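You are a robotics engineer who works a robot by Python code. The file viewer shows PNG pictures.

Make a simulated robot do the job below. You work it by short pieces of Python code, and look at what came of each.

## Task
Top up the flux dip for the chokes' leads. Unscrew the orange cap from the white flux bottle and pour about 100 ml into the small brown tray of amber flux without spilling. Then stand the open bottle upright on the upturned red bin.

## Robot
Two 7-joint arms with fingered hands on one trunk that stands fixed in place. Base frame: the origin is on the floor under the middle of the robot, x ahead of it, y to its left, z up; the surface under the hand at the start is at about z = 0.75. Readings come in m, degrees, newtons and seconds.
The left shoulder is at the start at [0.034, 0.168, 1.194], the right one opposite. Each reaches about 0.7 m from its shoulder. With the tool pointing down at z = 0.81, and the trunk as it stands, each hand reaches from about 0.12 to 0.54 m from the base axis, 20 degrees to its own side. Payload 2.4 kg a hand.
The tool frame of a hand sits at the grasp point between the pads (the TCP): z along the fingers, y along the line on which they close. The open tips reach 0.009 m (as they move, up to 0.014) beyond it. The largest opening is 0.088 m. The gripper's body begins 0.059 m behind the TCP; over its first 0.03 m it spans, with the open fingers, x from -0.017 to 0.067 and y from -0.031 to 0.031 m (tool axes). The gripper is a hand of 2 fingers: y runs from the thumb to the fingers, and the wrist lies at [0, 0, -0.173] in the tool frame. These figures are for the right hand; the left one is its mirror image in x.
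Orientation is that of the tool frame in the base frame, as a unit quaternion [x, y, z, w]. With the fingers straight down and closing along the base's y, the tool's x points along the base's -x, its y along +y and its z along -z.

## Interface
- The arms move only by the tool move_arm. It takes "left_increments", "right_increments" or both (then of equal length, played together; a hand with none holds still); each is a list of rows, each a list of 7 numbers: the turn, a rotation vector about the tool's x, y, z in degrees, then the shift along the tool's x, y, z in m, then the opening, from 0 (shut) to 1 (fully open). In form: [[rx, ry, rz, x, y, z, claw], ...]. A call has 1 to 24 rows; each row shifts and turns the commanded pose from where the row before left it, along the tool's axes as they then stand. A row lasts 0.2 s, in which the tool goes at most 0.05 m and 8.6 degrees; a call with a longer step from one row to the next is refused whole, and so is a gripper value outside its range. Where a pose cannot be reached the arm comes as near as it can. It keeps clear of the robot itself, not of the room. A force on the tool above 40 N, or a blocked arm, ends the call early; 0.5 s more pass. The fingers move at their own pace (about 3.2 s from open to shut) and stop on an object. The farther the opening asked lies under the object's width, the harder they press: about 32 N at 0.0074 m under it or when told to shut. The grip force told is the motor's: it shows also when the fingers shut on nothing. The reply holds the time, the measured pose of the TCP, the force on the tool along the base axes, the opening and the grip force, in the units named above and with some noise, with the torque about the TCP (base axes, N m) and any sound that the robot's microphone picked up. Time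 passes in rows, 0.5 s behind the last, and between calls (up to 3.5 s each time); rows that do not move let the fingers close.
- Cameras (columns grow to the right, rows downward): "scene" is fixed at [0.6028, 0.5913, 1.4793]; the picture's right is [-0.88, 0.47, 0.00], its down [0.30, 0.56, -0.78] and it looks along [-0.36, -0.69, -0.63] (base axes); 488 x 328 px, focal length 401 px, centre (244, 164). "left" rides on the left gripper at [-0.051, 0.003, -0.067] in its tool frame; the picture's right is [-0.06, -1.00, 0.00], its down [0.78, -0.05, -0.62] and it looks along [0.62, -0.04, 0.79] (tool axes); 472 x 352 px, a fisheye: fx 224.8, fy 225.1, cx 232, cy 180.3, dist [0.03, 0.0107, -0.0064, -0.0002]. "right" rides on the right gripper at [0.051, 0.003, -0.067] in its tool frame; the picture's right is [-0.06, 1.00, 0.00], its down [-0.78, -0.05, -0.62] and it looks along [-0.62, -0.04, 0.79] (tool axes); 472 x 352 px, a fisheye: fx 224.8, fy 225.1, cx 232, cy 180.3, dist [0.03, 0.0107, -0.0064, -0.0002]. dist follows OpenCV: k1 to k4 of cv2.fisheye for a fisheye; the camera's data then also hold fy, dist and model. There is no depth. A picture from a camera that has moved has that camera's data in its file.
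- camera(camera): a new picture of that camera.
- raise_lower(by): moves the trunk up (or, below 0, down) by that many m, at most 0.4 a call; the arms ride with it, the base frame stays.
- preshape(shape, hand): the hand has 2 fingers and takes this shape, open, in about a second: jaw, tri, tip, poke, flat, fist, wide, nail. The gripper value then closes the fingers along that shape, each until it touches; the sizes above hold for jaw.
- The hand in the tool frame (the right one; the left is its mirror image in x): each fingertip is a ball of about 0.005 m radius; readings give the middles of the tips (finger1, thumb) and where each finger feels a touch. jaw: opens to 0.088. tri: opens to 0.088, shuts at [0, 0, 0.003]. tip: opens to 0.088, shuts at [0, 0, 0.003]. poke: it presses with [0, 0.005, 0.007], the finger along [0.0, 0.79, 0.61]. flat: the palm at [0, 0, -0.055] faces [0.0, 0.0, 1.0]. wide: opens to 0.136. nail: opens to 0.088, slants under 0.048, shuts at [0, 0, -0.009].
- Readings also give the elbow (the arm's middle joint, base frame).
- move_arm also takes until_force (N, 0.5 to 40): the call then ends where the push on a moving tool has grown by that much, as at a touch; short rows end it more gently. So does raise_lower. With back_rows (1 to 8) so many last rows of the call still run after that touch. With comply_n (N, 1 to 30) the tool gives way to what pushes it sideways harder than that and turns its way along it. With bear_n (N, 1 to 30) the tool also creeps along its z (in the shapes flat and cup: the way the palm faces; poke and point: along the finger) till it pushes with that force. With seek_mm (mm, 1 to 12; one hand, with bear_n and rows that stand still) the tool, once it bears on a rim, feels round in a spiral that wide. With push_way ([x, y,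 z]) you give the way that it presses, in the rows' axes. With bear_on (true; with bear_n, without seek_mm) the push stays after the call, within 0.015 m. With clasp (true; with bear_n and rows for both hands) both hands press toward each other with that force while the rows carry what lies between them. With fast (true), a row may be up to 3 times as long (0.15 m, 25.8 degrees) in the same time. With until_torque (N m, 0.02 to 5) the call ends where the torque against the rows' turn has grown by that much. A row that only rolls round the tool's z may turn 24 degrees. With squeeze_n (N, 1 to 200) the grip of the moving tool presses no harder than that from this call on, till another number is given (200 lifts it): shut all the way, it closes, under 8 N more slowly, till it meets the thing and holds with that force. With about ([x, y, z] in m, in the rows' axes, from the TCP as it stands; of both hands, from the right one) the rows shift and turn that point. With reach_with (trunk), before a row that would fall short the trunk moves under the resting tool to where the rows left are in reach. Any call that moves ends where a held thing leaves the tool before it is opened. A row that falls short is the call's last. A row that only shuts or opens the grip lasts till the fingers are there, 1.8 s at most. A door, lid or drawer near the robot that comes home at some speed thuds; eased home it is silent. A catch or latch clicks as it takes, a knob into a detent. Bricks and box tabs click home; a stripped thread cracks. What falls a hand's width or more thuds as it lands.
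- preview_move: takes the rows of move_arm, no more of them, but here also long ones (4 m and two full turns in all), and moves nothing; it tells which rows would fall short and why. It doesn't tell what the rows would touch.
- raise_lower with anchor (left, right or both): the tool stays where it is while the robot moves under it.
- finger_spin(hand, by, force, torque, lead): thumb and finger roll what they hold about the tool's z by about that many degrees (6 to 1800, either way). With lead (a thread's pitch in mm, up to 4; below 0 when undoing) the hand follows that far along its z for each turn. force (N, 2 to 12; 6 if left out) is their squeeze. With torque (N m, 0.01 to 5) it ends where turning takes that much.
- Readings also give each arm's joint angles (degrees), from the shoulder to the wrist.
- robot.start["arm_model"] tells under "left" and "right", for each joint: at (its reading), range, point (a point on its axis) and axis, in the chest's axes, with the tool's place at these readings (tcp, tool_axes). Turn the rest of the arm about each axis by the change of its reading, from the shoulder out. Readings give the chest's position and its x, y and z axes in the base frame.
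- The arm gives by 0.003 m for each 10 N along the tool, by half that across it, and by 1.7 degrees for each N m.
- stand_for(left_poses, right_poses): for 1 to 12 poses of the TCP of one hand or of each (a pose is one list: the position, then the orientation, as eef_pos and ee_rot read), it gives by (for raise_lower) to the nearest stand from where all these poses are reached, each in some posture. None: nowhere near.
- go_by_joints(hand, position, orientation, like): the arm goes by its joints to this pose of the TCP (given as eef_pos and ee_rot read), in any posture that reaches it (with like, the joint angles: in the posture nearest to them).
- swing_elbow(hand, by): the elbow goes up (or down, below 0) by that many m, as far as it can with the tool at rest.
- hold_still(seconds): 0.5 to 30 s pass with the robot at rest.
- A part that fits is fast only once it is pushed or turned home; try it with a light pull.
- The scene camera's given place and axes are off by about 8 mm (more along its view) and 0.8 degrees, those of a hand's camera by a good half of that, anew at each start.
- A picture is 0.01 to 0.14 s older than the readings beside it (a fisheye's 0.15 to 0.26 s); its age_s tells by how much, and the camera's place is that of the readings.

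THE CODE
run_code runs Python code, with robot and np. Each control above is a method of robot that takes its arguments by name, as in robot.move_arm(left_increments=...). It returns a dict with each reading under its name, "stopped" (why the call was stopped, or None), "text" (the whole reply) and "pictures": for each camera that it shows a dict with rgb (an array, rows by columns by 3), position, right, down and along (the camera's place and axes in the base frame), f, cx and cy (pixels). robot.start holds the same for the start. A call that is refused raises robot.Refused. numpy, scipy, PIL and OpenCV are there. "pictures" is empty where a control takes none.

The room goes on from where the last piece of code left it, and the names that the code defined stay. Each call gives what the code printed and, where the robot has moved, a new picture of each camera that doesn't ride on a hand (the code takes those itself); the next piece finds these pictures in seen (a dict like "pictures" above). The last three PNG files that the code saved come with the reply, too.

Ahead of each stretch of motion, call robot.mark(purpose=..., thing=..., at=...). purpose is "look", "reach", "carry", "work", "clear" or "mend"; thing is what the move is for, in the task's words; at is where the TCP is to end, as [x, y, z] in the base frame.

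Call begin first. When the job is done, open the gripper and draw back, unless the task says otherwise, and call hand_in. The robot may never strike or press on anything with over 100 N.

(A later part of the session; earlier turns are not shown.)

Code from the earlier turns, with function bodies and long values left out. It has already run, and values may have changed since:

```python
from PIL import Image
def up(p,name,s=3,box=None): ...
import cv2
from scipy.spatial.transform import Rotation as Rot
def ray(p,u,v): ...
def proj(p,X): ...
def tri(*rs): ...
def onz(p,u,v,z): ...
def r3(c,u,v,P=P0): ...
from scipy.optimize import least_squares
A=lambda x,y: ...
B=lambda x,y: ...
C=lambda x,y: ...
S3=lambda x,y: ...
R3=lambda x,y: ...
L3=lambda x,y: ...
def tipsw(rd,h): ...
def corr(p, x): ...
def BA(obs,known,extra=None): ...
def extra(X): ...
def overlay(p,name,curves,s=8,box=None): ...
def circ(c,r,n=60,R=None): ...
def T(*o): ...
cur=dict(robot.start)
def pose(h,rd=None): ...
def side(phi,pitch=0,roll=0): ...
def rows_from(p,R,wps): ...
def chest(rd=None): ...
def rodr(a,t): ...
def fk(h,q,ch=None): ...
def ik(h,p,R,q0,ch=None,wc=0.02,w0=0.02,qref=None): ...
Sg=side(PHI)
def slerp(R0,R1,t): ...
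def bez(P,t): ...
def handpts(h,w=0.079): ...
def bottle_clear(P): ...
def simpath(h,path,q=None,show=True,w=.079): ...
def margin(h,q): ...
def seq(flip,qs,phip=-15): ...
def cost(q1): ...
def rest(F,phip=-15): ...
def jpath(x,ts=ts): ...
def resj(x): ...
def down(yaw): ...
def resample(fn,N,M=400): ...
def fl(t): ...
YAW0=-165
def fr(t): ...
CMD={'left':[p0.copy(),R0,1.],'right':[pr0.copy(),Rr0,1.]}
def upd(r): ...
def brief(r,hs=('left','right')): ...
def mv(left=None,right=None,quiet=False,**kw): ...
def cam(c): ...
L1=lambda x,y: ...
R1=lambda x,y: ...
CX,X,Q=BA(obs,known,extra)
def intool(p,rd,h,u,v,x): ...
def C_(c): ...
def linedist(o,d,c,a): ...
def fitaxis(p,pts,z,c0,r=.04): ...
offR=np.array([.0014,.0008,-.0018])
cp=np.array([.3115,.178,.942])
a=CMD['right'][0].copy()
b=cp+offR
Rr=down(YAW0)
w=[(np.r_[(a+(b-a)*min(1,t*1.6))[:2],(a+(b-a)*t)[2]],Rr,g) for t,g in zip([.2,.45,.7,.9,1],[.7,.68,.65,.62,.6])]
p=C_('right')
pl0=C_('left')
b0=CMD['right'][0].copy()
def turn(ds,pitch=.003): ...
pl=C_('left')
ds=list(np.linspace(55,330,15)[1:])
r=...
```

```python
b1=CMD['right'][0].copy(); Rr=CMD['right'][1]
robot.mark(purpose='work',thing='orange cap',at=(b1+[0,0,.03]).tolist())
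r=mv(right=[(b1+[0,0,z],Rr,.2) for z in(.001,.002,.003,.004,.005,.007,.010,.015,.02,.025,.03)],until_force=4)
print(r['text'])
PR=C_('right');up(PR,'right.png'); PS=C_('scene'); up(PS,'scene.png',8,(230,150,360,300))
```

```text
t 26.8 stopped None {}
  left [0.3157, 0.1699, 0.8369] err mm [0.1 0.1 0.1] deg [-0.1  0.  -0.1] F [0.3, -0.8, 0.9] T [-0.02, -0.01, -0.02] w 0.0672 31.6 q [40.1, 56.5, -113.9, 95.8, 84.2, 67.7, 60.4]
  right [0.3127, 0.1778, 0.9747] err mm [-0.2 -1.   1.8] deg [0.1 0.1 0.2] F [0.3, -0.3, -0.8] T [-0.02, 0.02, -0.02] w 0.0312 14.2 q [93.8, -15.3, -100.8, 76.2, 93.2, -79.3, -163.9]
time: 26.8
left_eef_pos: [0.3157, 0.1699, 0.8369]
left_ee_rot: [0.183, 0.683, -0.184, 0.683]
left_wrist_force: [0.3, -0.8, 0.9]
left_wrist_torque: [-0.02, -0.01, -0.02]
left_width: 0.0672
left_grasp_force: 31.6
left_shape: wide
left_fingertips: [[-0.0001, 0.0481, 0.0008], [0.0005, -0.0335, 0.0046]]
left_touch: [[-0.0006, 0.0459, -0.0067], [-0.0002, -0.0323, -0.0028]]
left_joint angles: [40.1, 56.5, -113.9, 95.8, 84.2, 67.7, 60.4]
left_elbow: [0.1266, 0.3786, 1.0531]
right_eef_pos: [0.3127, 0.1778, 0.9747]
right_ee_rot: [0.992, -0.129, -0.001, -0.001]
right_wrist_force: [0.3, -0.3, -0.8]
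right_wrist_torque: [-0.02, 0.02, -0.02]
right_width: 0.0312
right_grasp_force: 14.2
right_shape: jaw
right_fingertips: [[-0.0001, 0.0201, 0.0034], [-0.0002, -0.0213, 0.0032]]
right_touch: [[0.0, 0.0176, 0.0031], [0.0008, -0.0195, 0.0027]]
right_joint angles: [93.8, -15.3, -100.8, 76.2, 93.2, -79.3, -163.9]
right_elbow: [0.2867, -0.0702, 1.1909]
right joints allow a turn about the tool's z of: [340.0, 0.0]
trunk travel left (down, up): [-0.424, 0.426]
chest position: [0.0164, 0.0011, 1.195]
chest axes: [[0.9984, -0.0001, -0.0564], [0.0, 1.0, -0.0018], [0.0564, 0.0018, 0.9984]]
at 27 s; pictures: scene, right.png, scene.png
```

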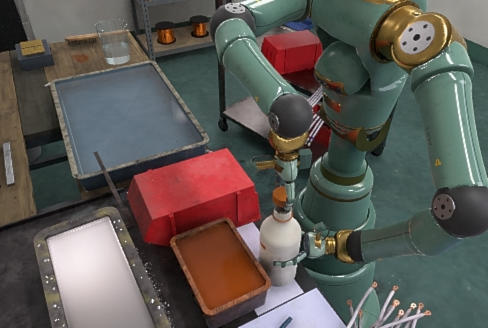

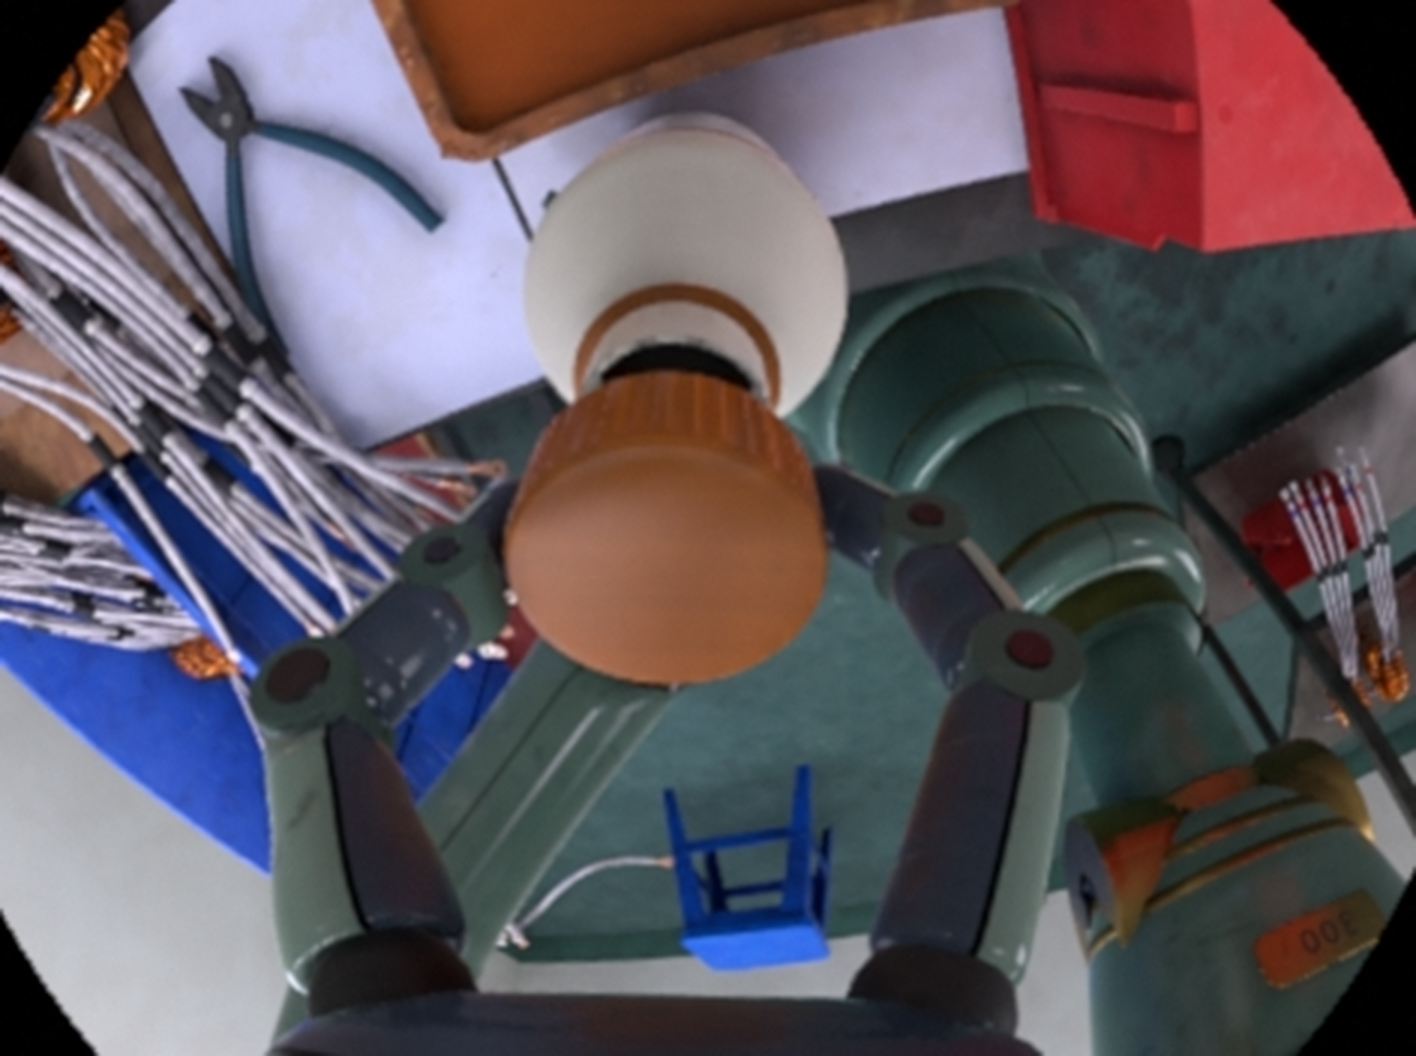

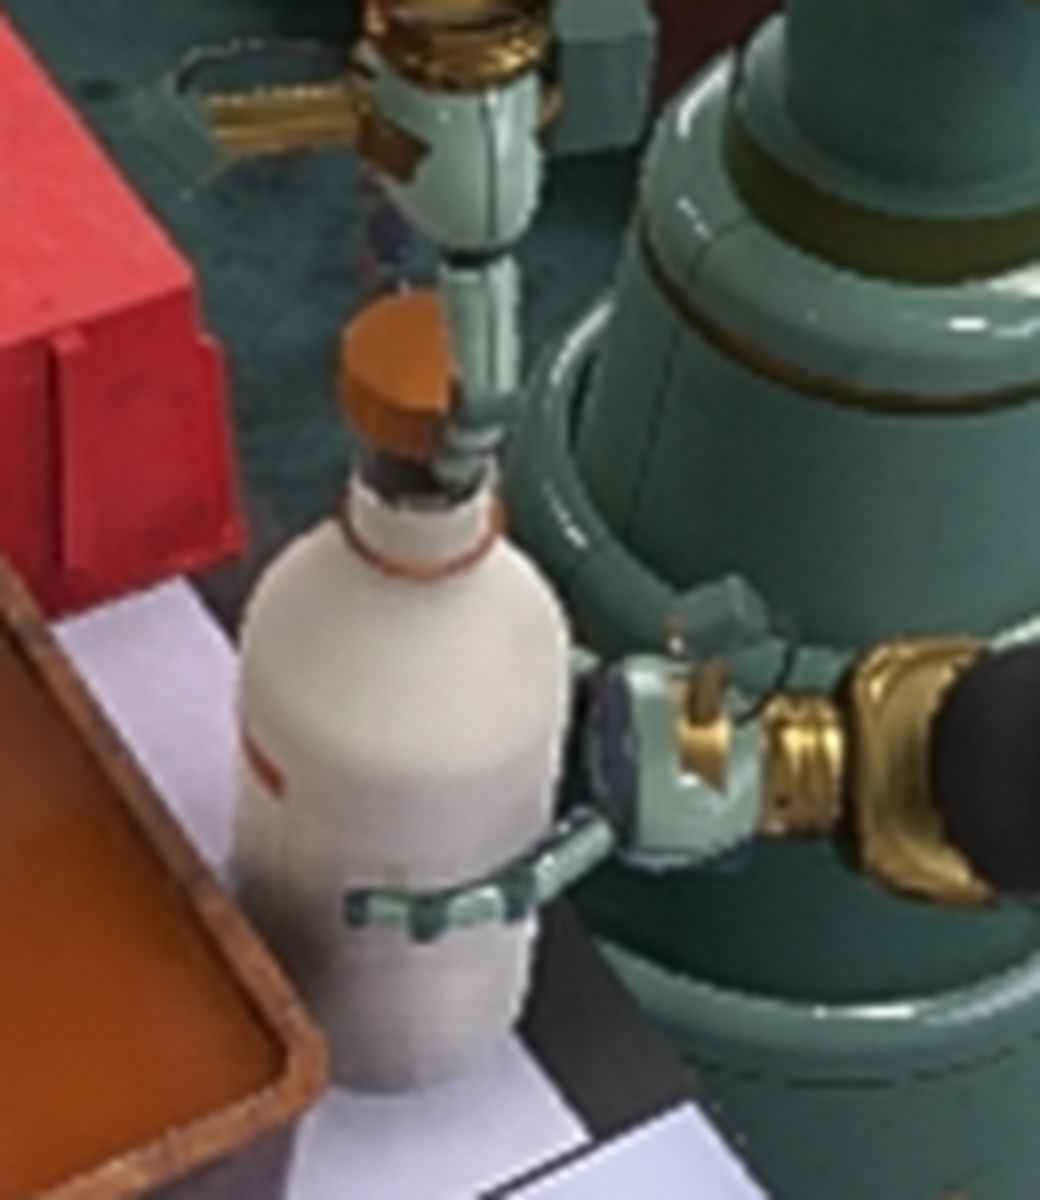

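```python
capto=np.array([.455,-.04,.869])
robot.mark(purpose='carry',thing='orange cap',at=capto.tolist())
a=CMD['right'][0].copy()
sm=lambda t:t*t*(3-2*t)
N=16
w=[(bez([a,[.33,.06,.99],[.455,-.04,.97],capto+[0,0,.009]],sm(t)),down(165-72*sm(t)),.2) for t in np.linspace(0,1,N+1)[1:]]
print(robot.preview_move(right_increments=rows_from(*CMD['right'][:2],w))['text'])
r=mv(right=w)
if not r['stopped']:
    r=mv(right=[(capto+[0,0,z],down(93),.2) for z in np.arange(.0075,-.006,-.0015)],until_force=2)
print(r['text'])
PR=C_('right');up(PR,'right.png'); PS=C_('scene'); up(PS,'scene.png',5,(110,130,360,328))
```

```text
every row is in reach
right fingertips at the last pose, as now bent (base frame): [[0.435, -0.042, 0.876], [0.477, -0.04, 0.876]]
t 30.4 stopped None {}
  left [0.3157, 0.17, 0.837] err mm [0.1 0.2 0.2] deg [-0.1  0.  -0.1] F [0.7, 0.2, 0.7] T [0.0, 0.01, -0.03] w 0.0672 32.3 q [40.2, 56.8, -113.9, 96.0, 84.1, 67.7, 60.5]
  right [0.4538, -0.0414, 0.8786] err mm [-1.2 -1.4  0.6] deg [-0.   0.3  0.1] F [-0.8, -0.2, 0.5] T [-0.02, 0.03, -0.01] w 0.0312 14.4 q [84.4, 15.8, -107.5, 69.4, 89.0, -68.5, -128.0]
t 32.5 stopped stopped in row 8 (right hand): the force on the tool changed by as much as was asked; the commanded pose now lies on the row's line, as far along as the tool got {}
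  left [0.3157, 0.1699, 0.837] err mm [0.1 0.1 0.2] deg [-0.1  0.  -0.1] F [0.4, -0.8, 1.1] T [0.05, -0.01, 0.0] w 0.0672 31.8 q [40.2, 56.8, -113.9, 96.0, 84.1, 67.7, 60.5]
  right [0.4539, -0.0402, 0.8707] err mm [0. 0. 0.] deg [0. 0. 0.] F [-0.5, 0.0, 0.3] T [0.02, 0.01, -0.02] w 0.0313 17.6 q [83.3, 15.4, -107.6, 68.4, 88.4, -67.9, -128.4]
time: 32.5
left_eef_pos: [0.3157, 0.1699, 0.837]
left_ee_rot: [0.183, 0.683, -0.184, 0.683]
left_wrist_force: [0.4, -0.8, 1.1]
left_wrist_torque: [0.05, -0.01, 0.0]
left_width: 0.0672
left_grasp_force: 31.8
left_shape: wide
left_fingertips: [[-0.0001, 0.0481, 0.0008], [0.0005, -0.0335, 0.0046]]
left_touch: [[0.0, 0.0463, -0.0072], [-0.0003, -0.033, -0.0024]]
left_joint angles: [40.2, 56.8, -113.9, 96.0, 84.1, 67.7, 60.5]
left_elbow: [0.1266, 0.3786, 1.0531]
right_eef_pos: [0.4539, -0.0402, 0.8707]
right_ee_rot: [0.726, -0.687, -0.002, 0.002]
right_wrist_force: [-0.5, 0.0, 0.3]
right_wrist_torque: [0.02, 0.01, -0.02]
right_width: 0.0313
right_grasp_force: 17.6
right_shape: jaw
right_fingertips: [[-0.0001, 0.0201, 0.0034], [-0.0002, -0.0213, 0.0032]]
right_touch: [[-0.0004, 0.0178, 0.0029], [-0.0008, -0.0193, 0.0028]]
right_joint angles: [83.3, 15.4, -107.6, 68.4, 88.4, -67.9, -128.4]
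right_elbow: [0.2955, -0.2164, 1.143]
right joints allow a turn about the tool's z of: [300.0, -40.0]
trunk travel left (down, up): [-0.424, 0.426]
chest position: [0.0176, 0.0019, 1.1948]
chest axes: [[0.9984, 0.0, -0.0571], [0.0, 1.0, -0.001], [0.0571, 0.001, 0.9984]]
stopped in row 8 (right hand): the force on the tool changed by as much as was asked; the commanded pose now lies on the row's line, as far along as the tool got
at 32 s; pictures: scene, right.png, scene.png
```

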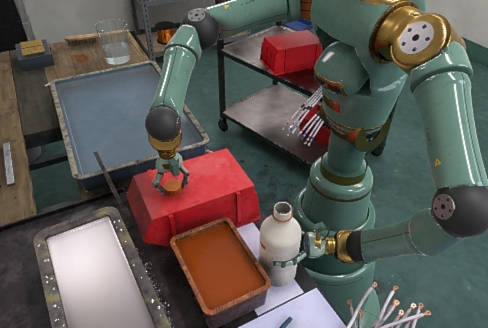

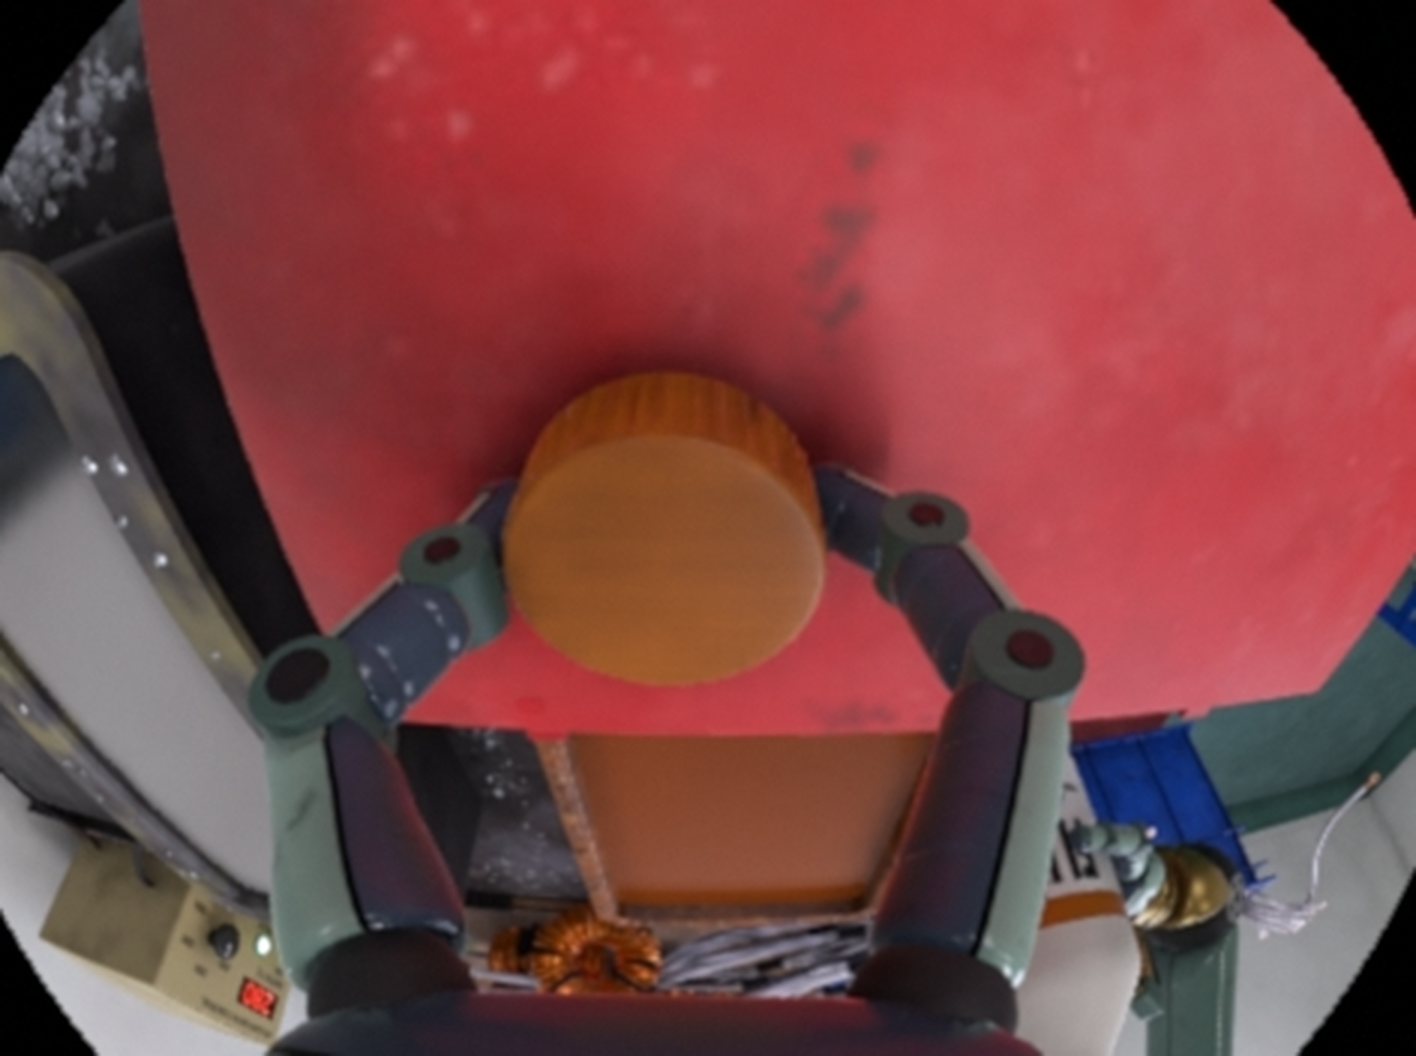

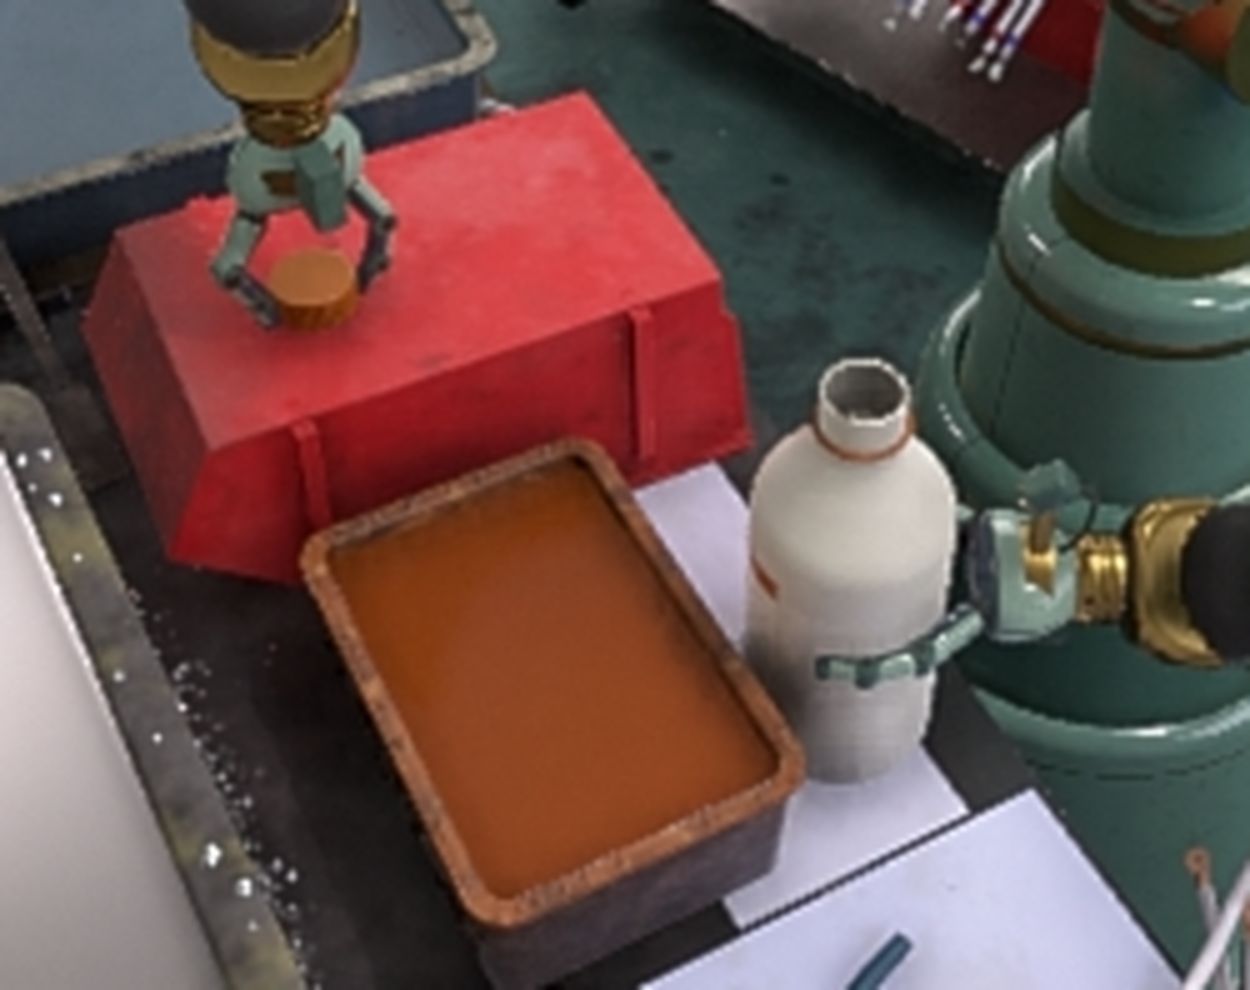

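```python
CMD['right']=[np.array([.455,-.04,.8705]),down(93),.2]
PS_open=PS; L_grasp=pose('left'); PL_table=C_('left')
view=np.array([.44,.03,.935]); Rv=Rot.from_euler('x',25,degrees=True)*down(93)
robot.mark(purpose='clear',thing='orange cap',at=view.tolist())
a=CMD['right'][0].copy()
N=8
w=[(a,down(93),.62)]+[(bez([a,a+[0,0,.055],view],sm(t)),slerp(down(93),Rv,sm(t)**1.5),.62+.3*t) for t in np.linspace(0,1,N+1)[1:]]
r=mv(right=w)
l0=CMD['left'][0].copy()
robot.mark(purpose='carry',thing='white flux bottle',at=(l0+[0,.01,.09]).tolist())
r=mv([(l0+np.array([0,.01*t,.09])*sm(t),Sg,.3) for t in np.linspace(0,1,11)[1:]])
def weigh(s):
    r=upd(robot.hold_still(seconds=s)); print('weigh',s,'t',r['time'],r['left_mean force'],r['right_mean force'],r['left_wrist_torque'],r['left_grasp_force'],r.get('left_touch'),{k:v for k,v in r.items() if 'sound' in k or 'heard' in k}); return r['left_mean force'][2]
W0=[weigh(10),weigh(10)]
PR=C_('right');up(PR,'right.png'); PS=C_('scene'); up(PS,'scene.png',5,(110,130,360,328))
pl=C_('left'); Image.fromarray(np.hstack([PL_table['rgb'],pl['rgb']])).resize((1888,704)).save('a.png')
```

```text
t 35.7 stopped None {}
  left [0.3157, 0.1699, 0.8371] err mm [0.1 0.1 0.3] deg [-0.1  0.  -0.1] F [-0.3, -0.6, -1.1] T [0.02, -0.04, 0.01] w 0.0672 31.4 q [40.2, 56.8, -113.9, 96.0, 84.1, 67.7, 60.5]
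  right [0.439, 0.029, 0.9357] err mm [-1.  -1.   0.7] deg [0.1 0.2 0. ] F [-1.2, -0.3, -0.7] T [0.0, 0.0, -0.02] w 0.0805 0.0 q [82.6, 21.9, -95.5, 80.4, 96.6, -57.9, -128.8]
t 37.9 stopped None {}
  left [0.3137, 0.1797, 0.9259] err mm [-1.9 -0.1 -0.9] deg [-0.3 -0.   0.1] F [0.0, -0.2, -4.3] T [-0.09, -0.03, 0.0] w 0.0651 32.2 q [46.5, 73.4, -110.7, 118.8, 85.9, 57.5, 54.4]
  right [0.4405, 0.0287, 0.936] err mm [ 0.5 -1.3  1. ] deg [0.1 0.2 0.2] F [-0.4, -0.8, -0.9] T [-0.02, 0.0, 0.01] w 0.0805 0.2 q [82.7, 21.8, -95.6, 80.4, 96.6, -57.9, -128.8]
weigh 10 t 47.9 [0.01, -0.05, -4.16] [0.03, -0.04, 0.05] [-0.05, -0.03, 0.0] 32.2 [[0.0002, 0.044, -0.0047], [-0.0006, -0.0318, -0.0055]] {}
weigh 10 t 57.9 [0.04, -0.02, -4.13] [0.07, -0.08, -0.03] [-0.03, -0.06, 0.02] 31.9 [[0.0006, 0.0441, -0.0049], [0.0006, -0.0314, -0.0057]] {}
at 58 s; pictures: scene, right.png, scene.png, a.png
```

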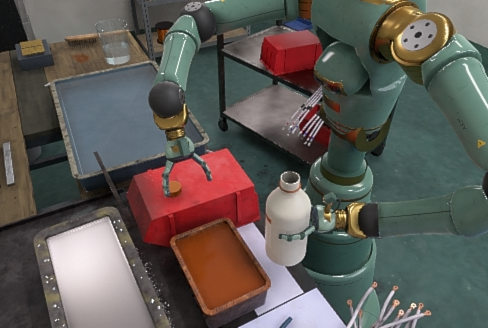

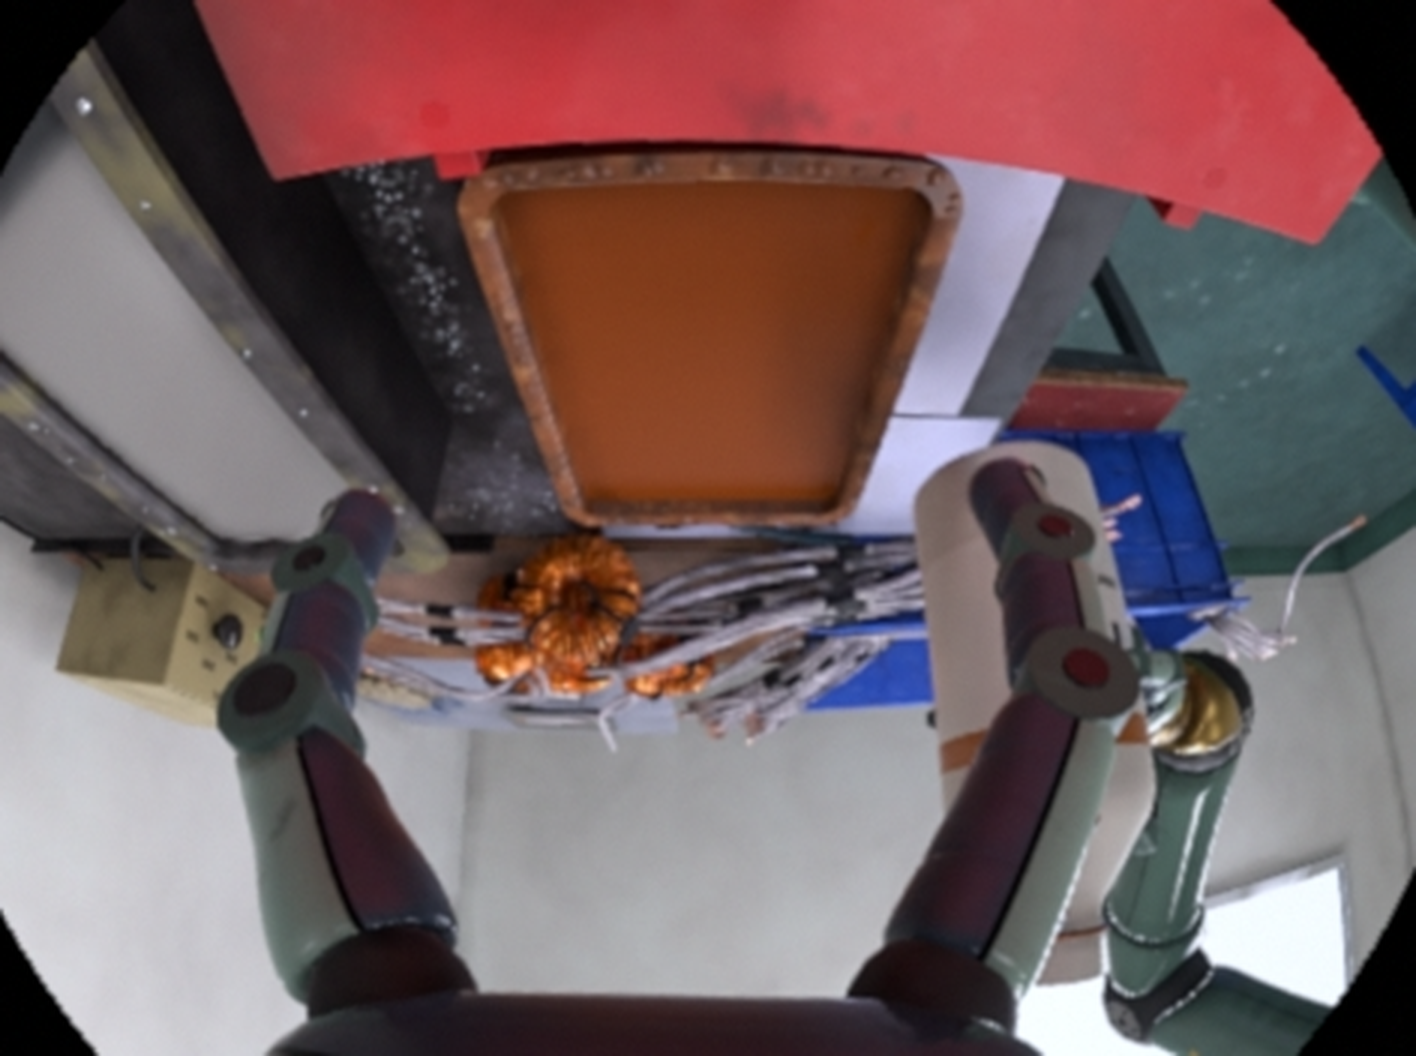

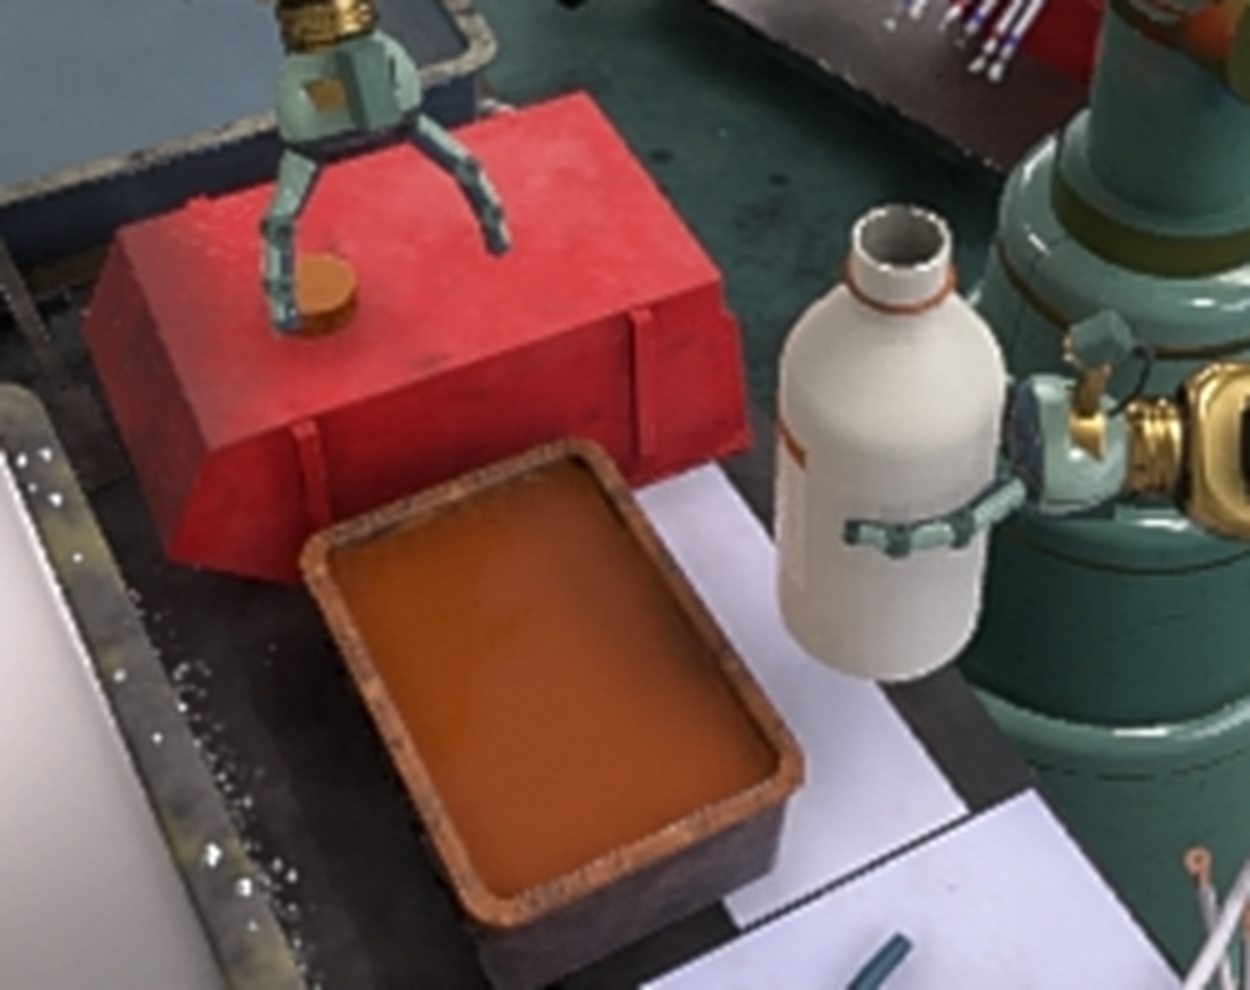

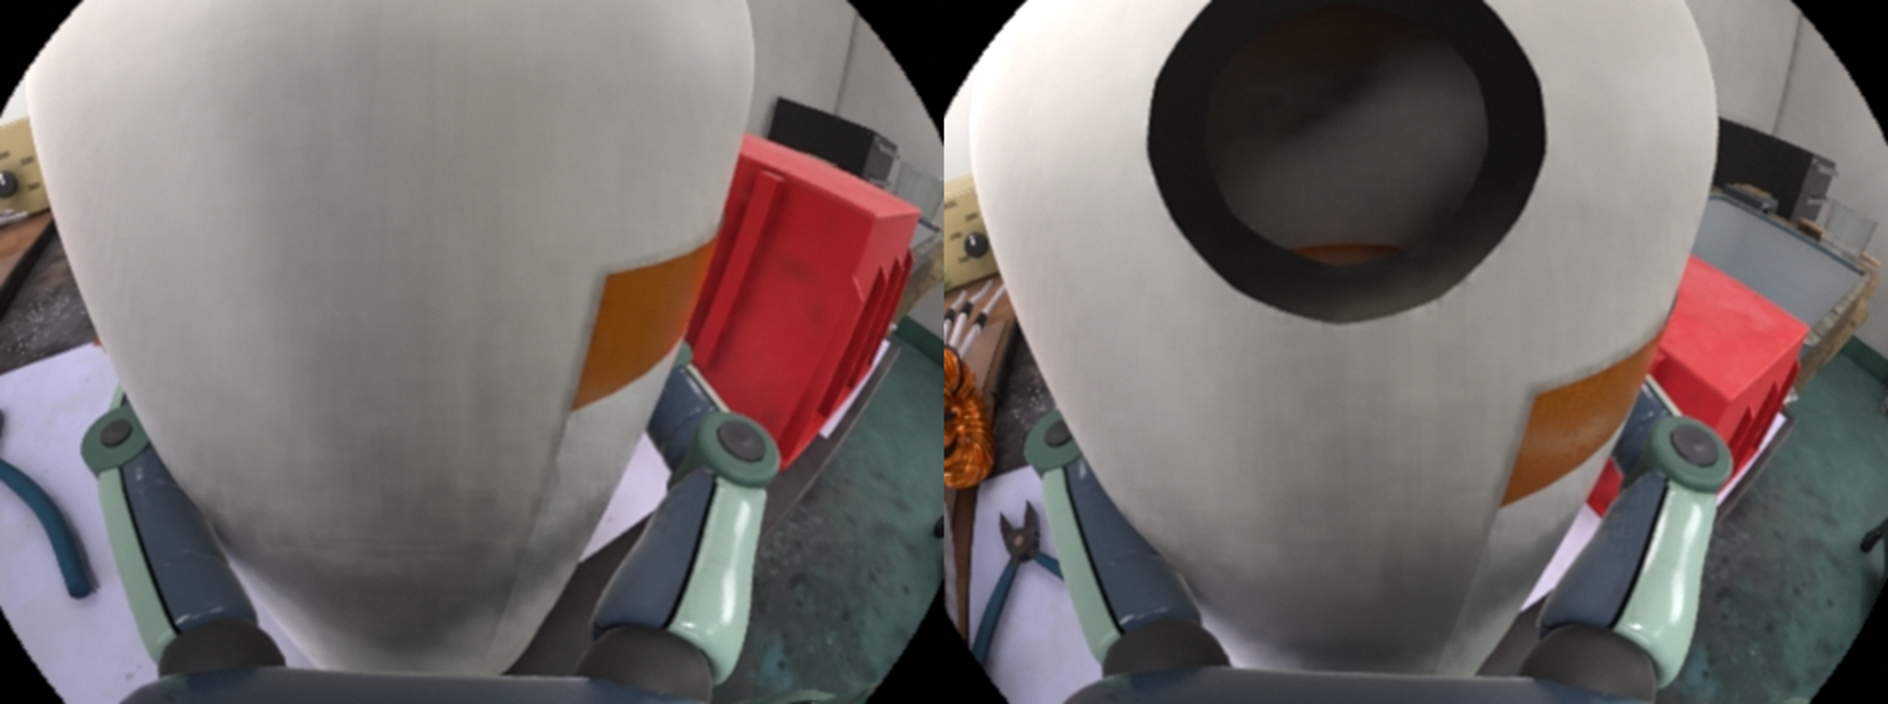

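```python
def label(p):
    im=p['rgb'].astype(float); R_,G_,B_=im[...,0],im[...,1],im[...,2]
    m=((R_>1.25*G_)&(R_<2.1*G_)&(G_>1.3*B_)&(R_>70)).astype(np.uint8); m[:,:240]=0; m[:90]=0
    n,lab,stt,cen=cv2.connectedComponentsWithStats(m); i=1+np.argmax(stt[1:,4]); return cen[i].round(1),stt[i]
print(label(PL_table),label(pl),label(cam('left')))
W0.append(weigh(3))
pl2=C_('left'); print(label(pl2)); print(cur['left_fingertips'],cur['left_width'])
up(pl2,'left.png')
PS=C_('scene'); up(PS,'scene.png',10,(250,160,350,280)); up(PS_open,'a.png',10,(240,185,340,305))
```

```text
(array([317.6, 161.7]), array([ 286,  119,   72,   85, 2642], dtype=int32)) (array([314.8, 211.4]), array([ 279,  168,   79,   84, 2471], dtype=int32)) (array([314.8, 211.4]), array([ 279,  169,   78,   84, 2483], dtype=int32))
weigh 3 t 60.9 [0.0, 0.03, -4.04] [-0.17, 0.05, 0.0] [-0.04, -0.05, -0.02] 31.6 [[-0.0004, 0.044, -0.0049], [-0.0004, -0.0319, -0.0056]] {}
(array([314.8, 211.4]), array([ 279,  169,   78,   84, 2476], dtype=int32))
[[0.0006, 0.0449, 0.001], [0.0005, -0.0328, 0.0032]] 0.0651
at 61 s; pictures: scene, left.png, scene.png, a.png
```

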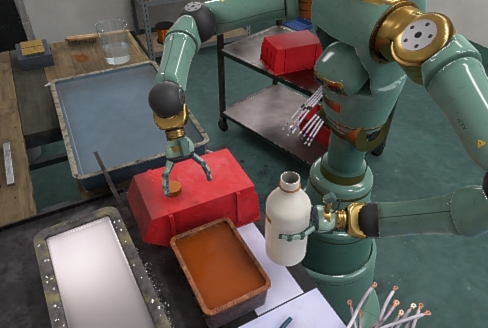

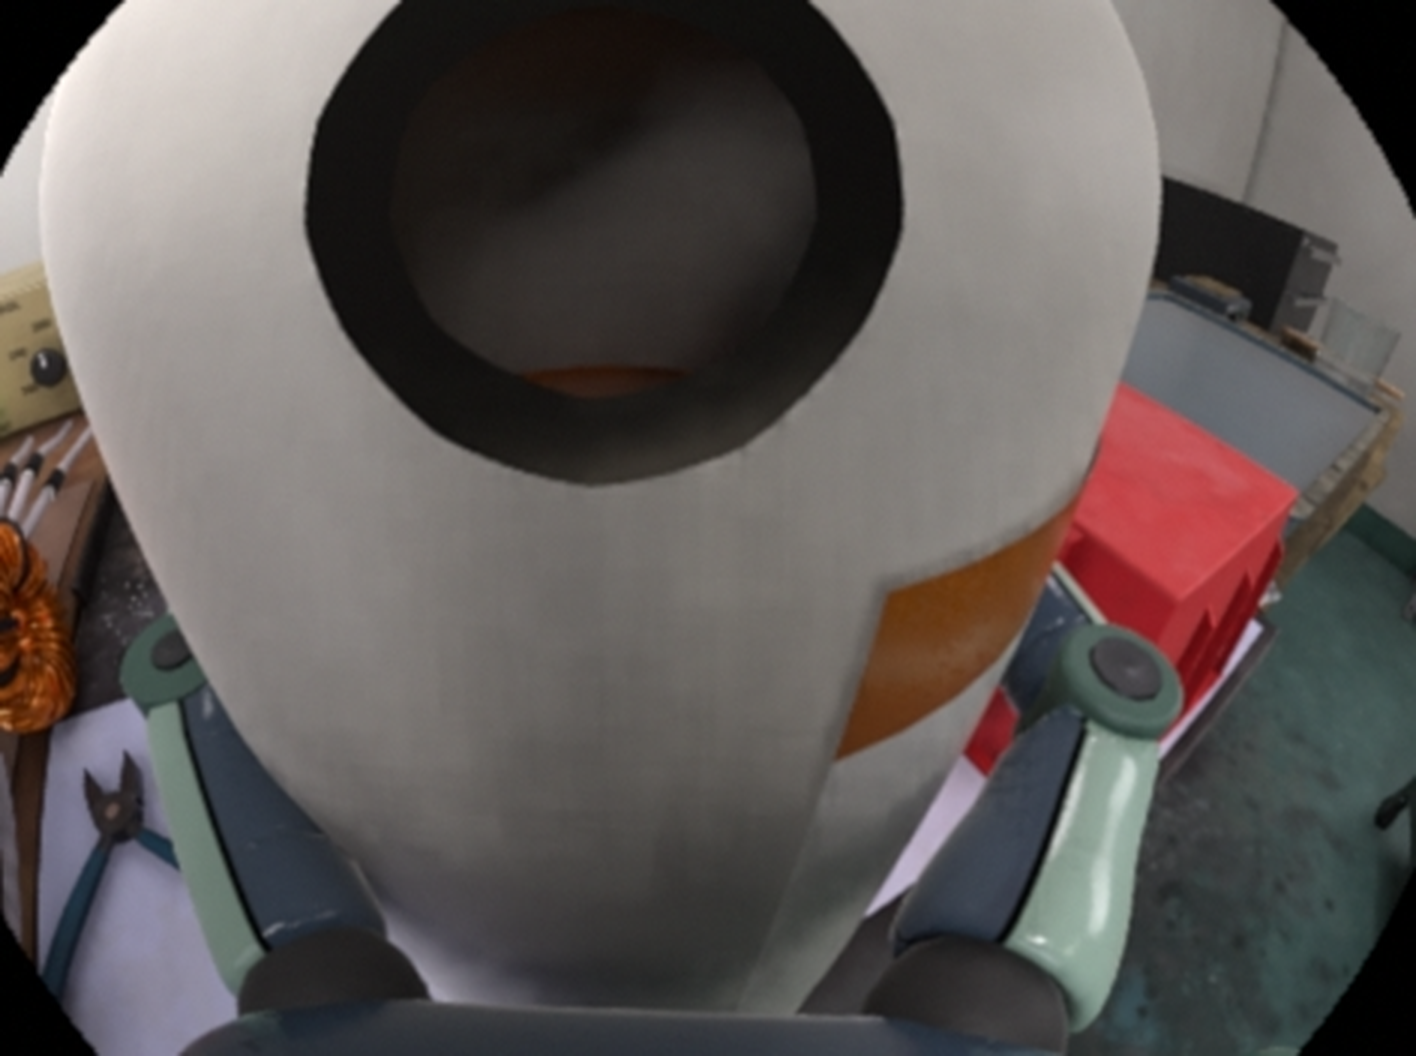

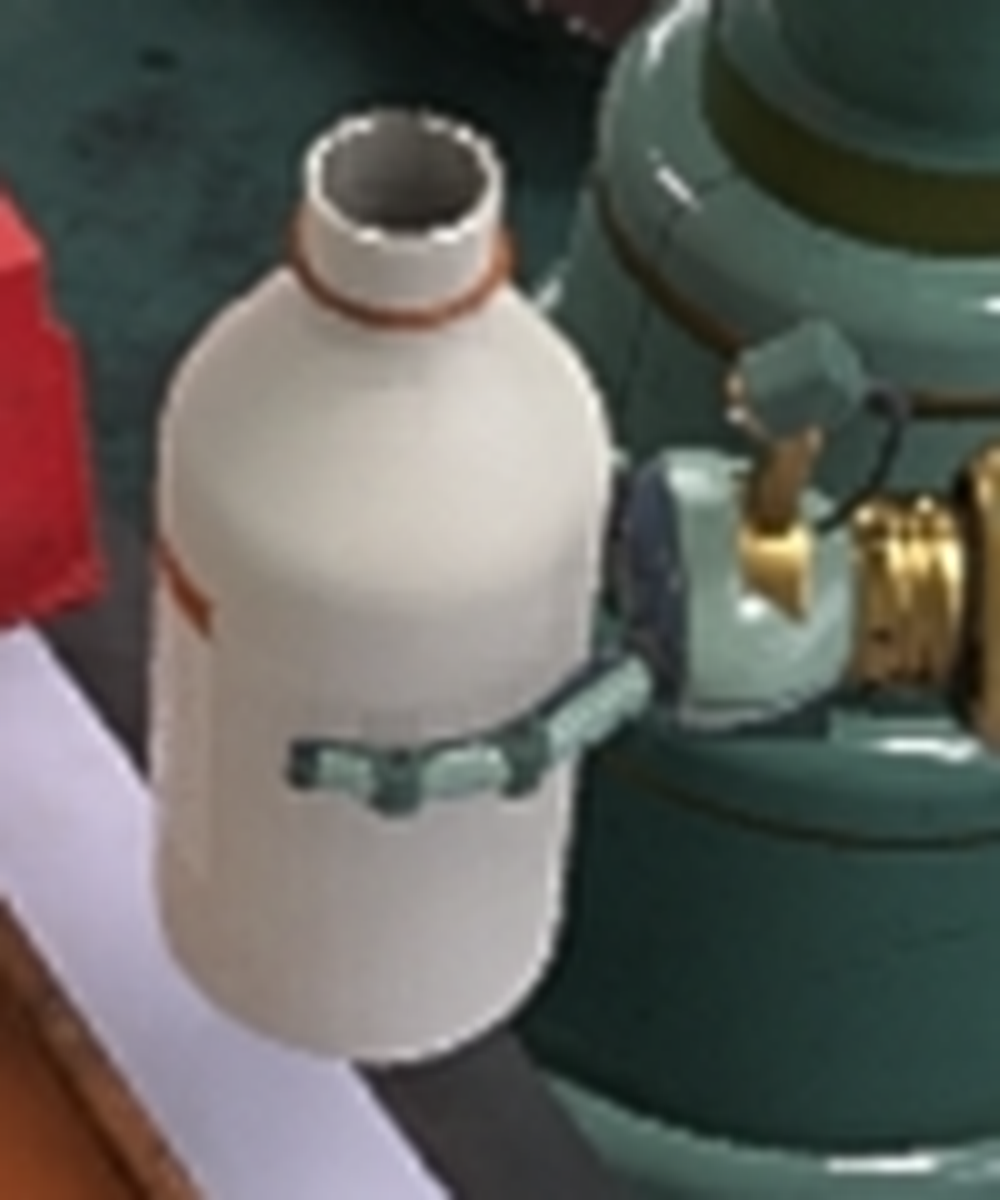

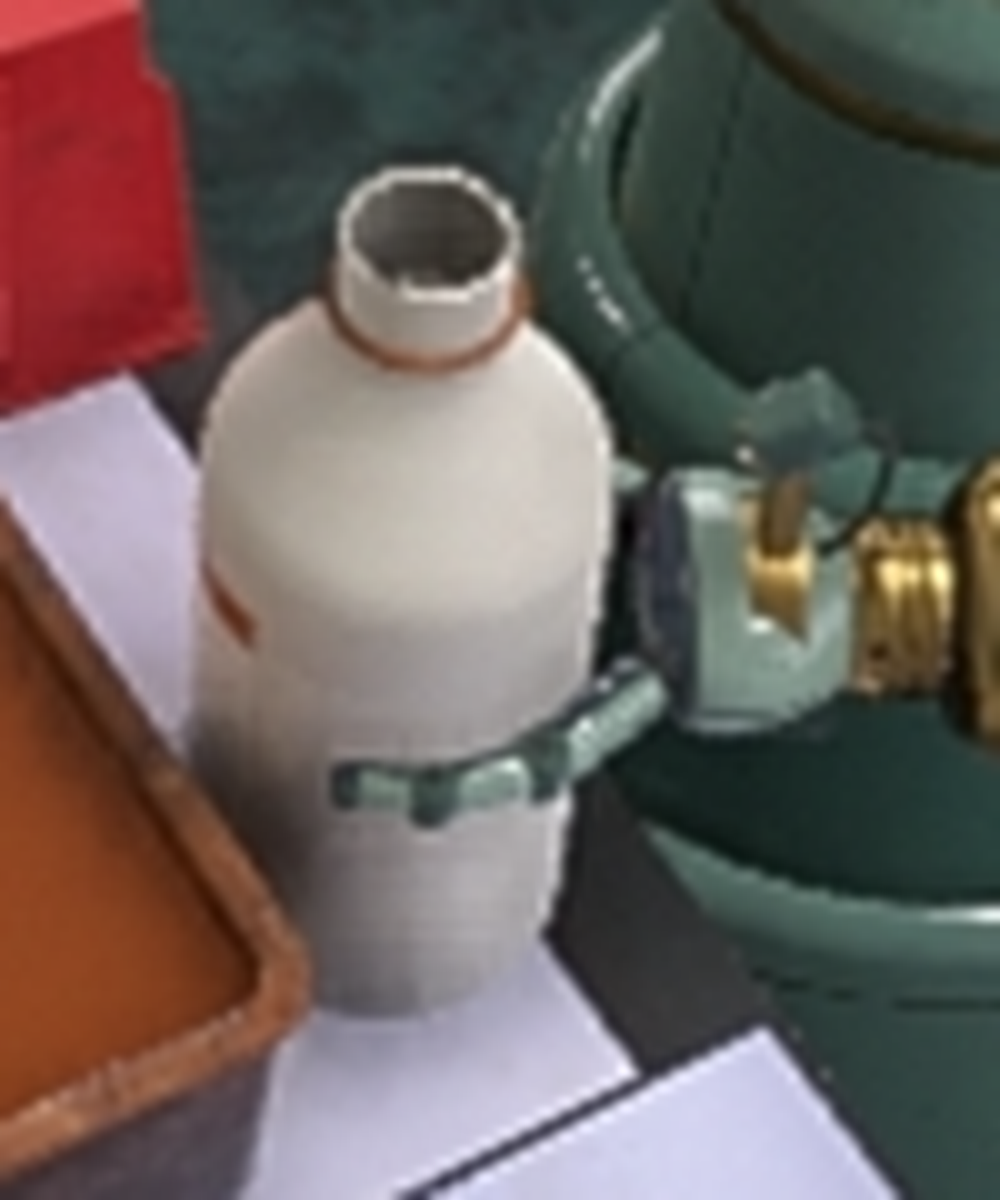

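```python
def tool_cam(p,P,R):
    q=dict(p)
    for k in('right','down','along'): q[k]=R.inv().apply(p[k])
    q['position']=R.inv().apply(p['position']-P); return q
TC=tool_cam(pl2,*pose('left')); print(TC['position'])
def fit_tool(pts,lab):
    rs=[ray(TC,u,v) for u,v in pts]
    def ax(x): a=np.array([-1,x[2],x[3]]); return np.array([0,x[0],x[1]]),a/np.linalg.norm(a)
    s=least_squares(lambda x:[linedist(o,d,*ax(x))-.04 for o,d in rs],[.005,-.008,0,0]); c,a=ax(s.x)
    hs=[]
    for l in lab:
        o,d=ray(TC,*l); tt=np.linspace(0.01,.08,1400); Pp=o+tt[:,None]*d-c; rr=np.linalg.norm(Pp-np.outer(Pp@a,a),axis=1); hs.append((Pp[np.argmax(rr<.04)]@a).round(4))
    return c,a,hs,np.abs(s.fun).max()
f3=lambda L:[(u/3-.5,v/3-.5) for u,v in L]
print('table',fit_tool(f3([(68,220),(91,315),(148,480),(196,570),(330,790),(430,940),(1103,200),(1075,320),(1020,497),(962,640),(860,848),(820,920)]),f3([(893,405),(845,605)])))
print('now',fit_tool(f3([(62,350),(88,430),(128,530),(175,625),(330,845),(400,945),(1145,300),(1120,385),(1055,560),(1000,690),(950,770),(866,918)]),f3([(886,592),(836,762)])))
mouth=tri(ray(PS,250+40.3-.5,160+17.6-.5),(np.array([.311,.187,0]),np.array([0,0,1.]))); print(mouth)
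print(tri(ray(PS_open,240+43.0-.5,185+23.4-.5),(np.array([.312,.178,0]),np.array([0,0,1.]))))
# retained volume against tilt
hh=np.linspace(.002,.197,391); prof=lambda h,w=.0015:np.interp(h,[0,.005,.130,.138,.172,.178,.2],[.036,.04,.04,.0385,.0195,.017,.017])-w
def vol(th,w=.0015,head=0):
    th=np.radians(th); r=prof(hh,w); lev=.197*np.cos(th)-(.017-w)*np.sin(th)+head
    d=np.clip((lev-hh*np.cos(th))/np.sin(th)/r,-1,1); return (r*r*(np.arcsin(d)+np.pi/2+d*np.sqrt(1-d*d))).sum()*(hh[1]-hh[0])*1e6
print([(t,round(vol(t)),round(vol(t,.003))) for t in range(56,92,2)])
def avg(c,n=24):
    ps=[cam(c) for _ in range(n)]; q=corr(ps[0],CX[c]); ims=np.array([p['rgb'] for p in ps],float)
    for k in('position',): q[k]=np.mean([corr(p,CX[c])[k] for p in ps],0)
    q['f32']=ims.mean(0); q['rgb']=q['f32'].round().astype(np.uint8); q['noise']=ims.std(0).mean(); return q
REF={c:avg(c) for c in('right','scene')}; print([REF[c]['noise'] for c in REF])
up(REF['right'],'a.png',8,(145,40,330,185)); up(REF['scene'],'b.png',10,(160,205,280,325))
```

```text
[-0.044 -0.005 -0.068]
table (array([ 0.   ,  0.003, -0.007]), array([-1.   ,  0.01 ,  0.004]), [np.float64(0.0325), np.float64(0.0213)], np.float64(0.0007705072102628871))
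now (array([ 0.   ,  0.001, -0.013]), array([-0.999,  0.018,  0.028]), [np.float64(0.0263), np.float64(0.0149)], np.float64(0.000633128607319039))
(array([0.31 , 0.188, 1.03 ]), [np.float64(0.0012925429268102523), np.float64(0.0012925429268102807)])
(array([0.311, 0.179, 0.946]), [np.float64(0.0009387874434841761), np.float64(0.0009387874434841123)])
[(56, 699, 649), (58, 692, 643), (60, 683, 636), (62, 673, 628), (64, 660, 617), (66, 646, 605), (68, 629, 591), (70, 608, 573), (72, 582, 552), (74, 550, 524), (76, 509, 489), (78, 464, 447), (80, 416, 402), (82, 366, 355), (84, 317, 308), (86, 267, 260), (88, 219, 214), (90, 173, 169)]
[np.float64(5.200905733461773), np.float64(0.7414480214952365)]
at 61 s; pictures: a.png, b.png
```

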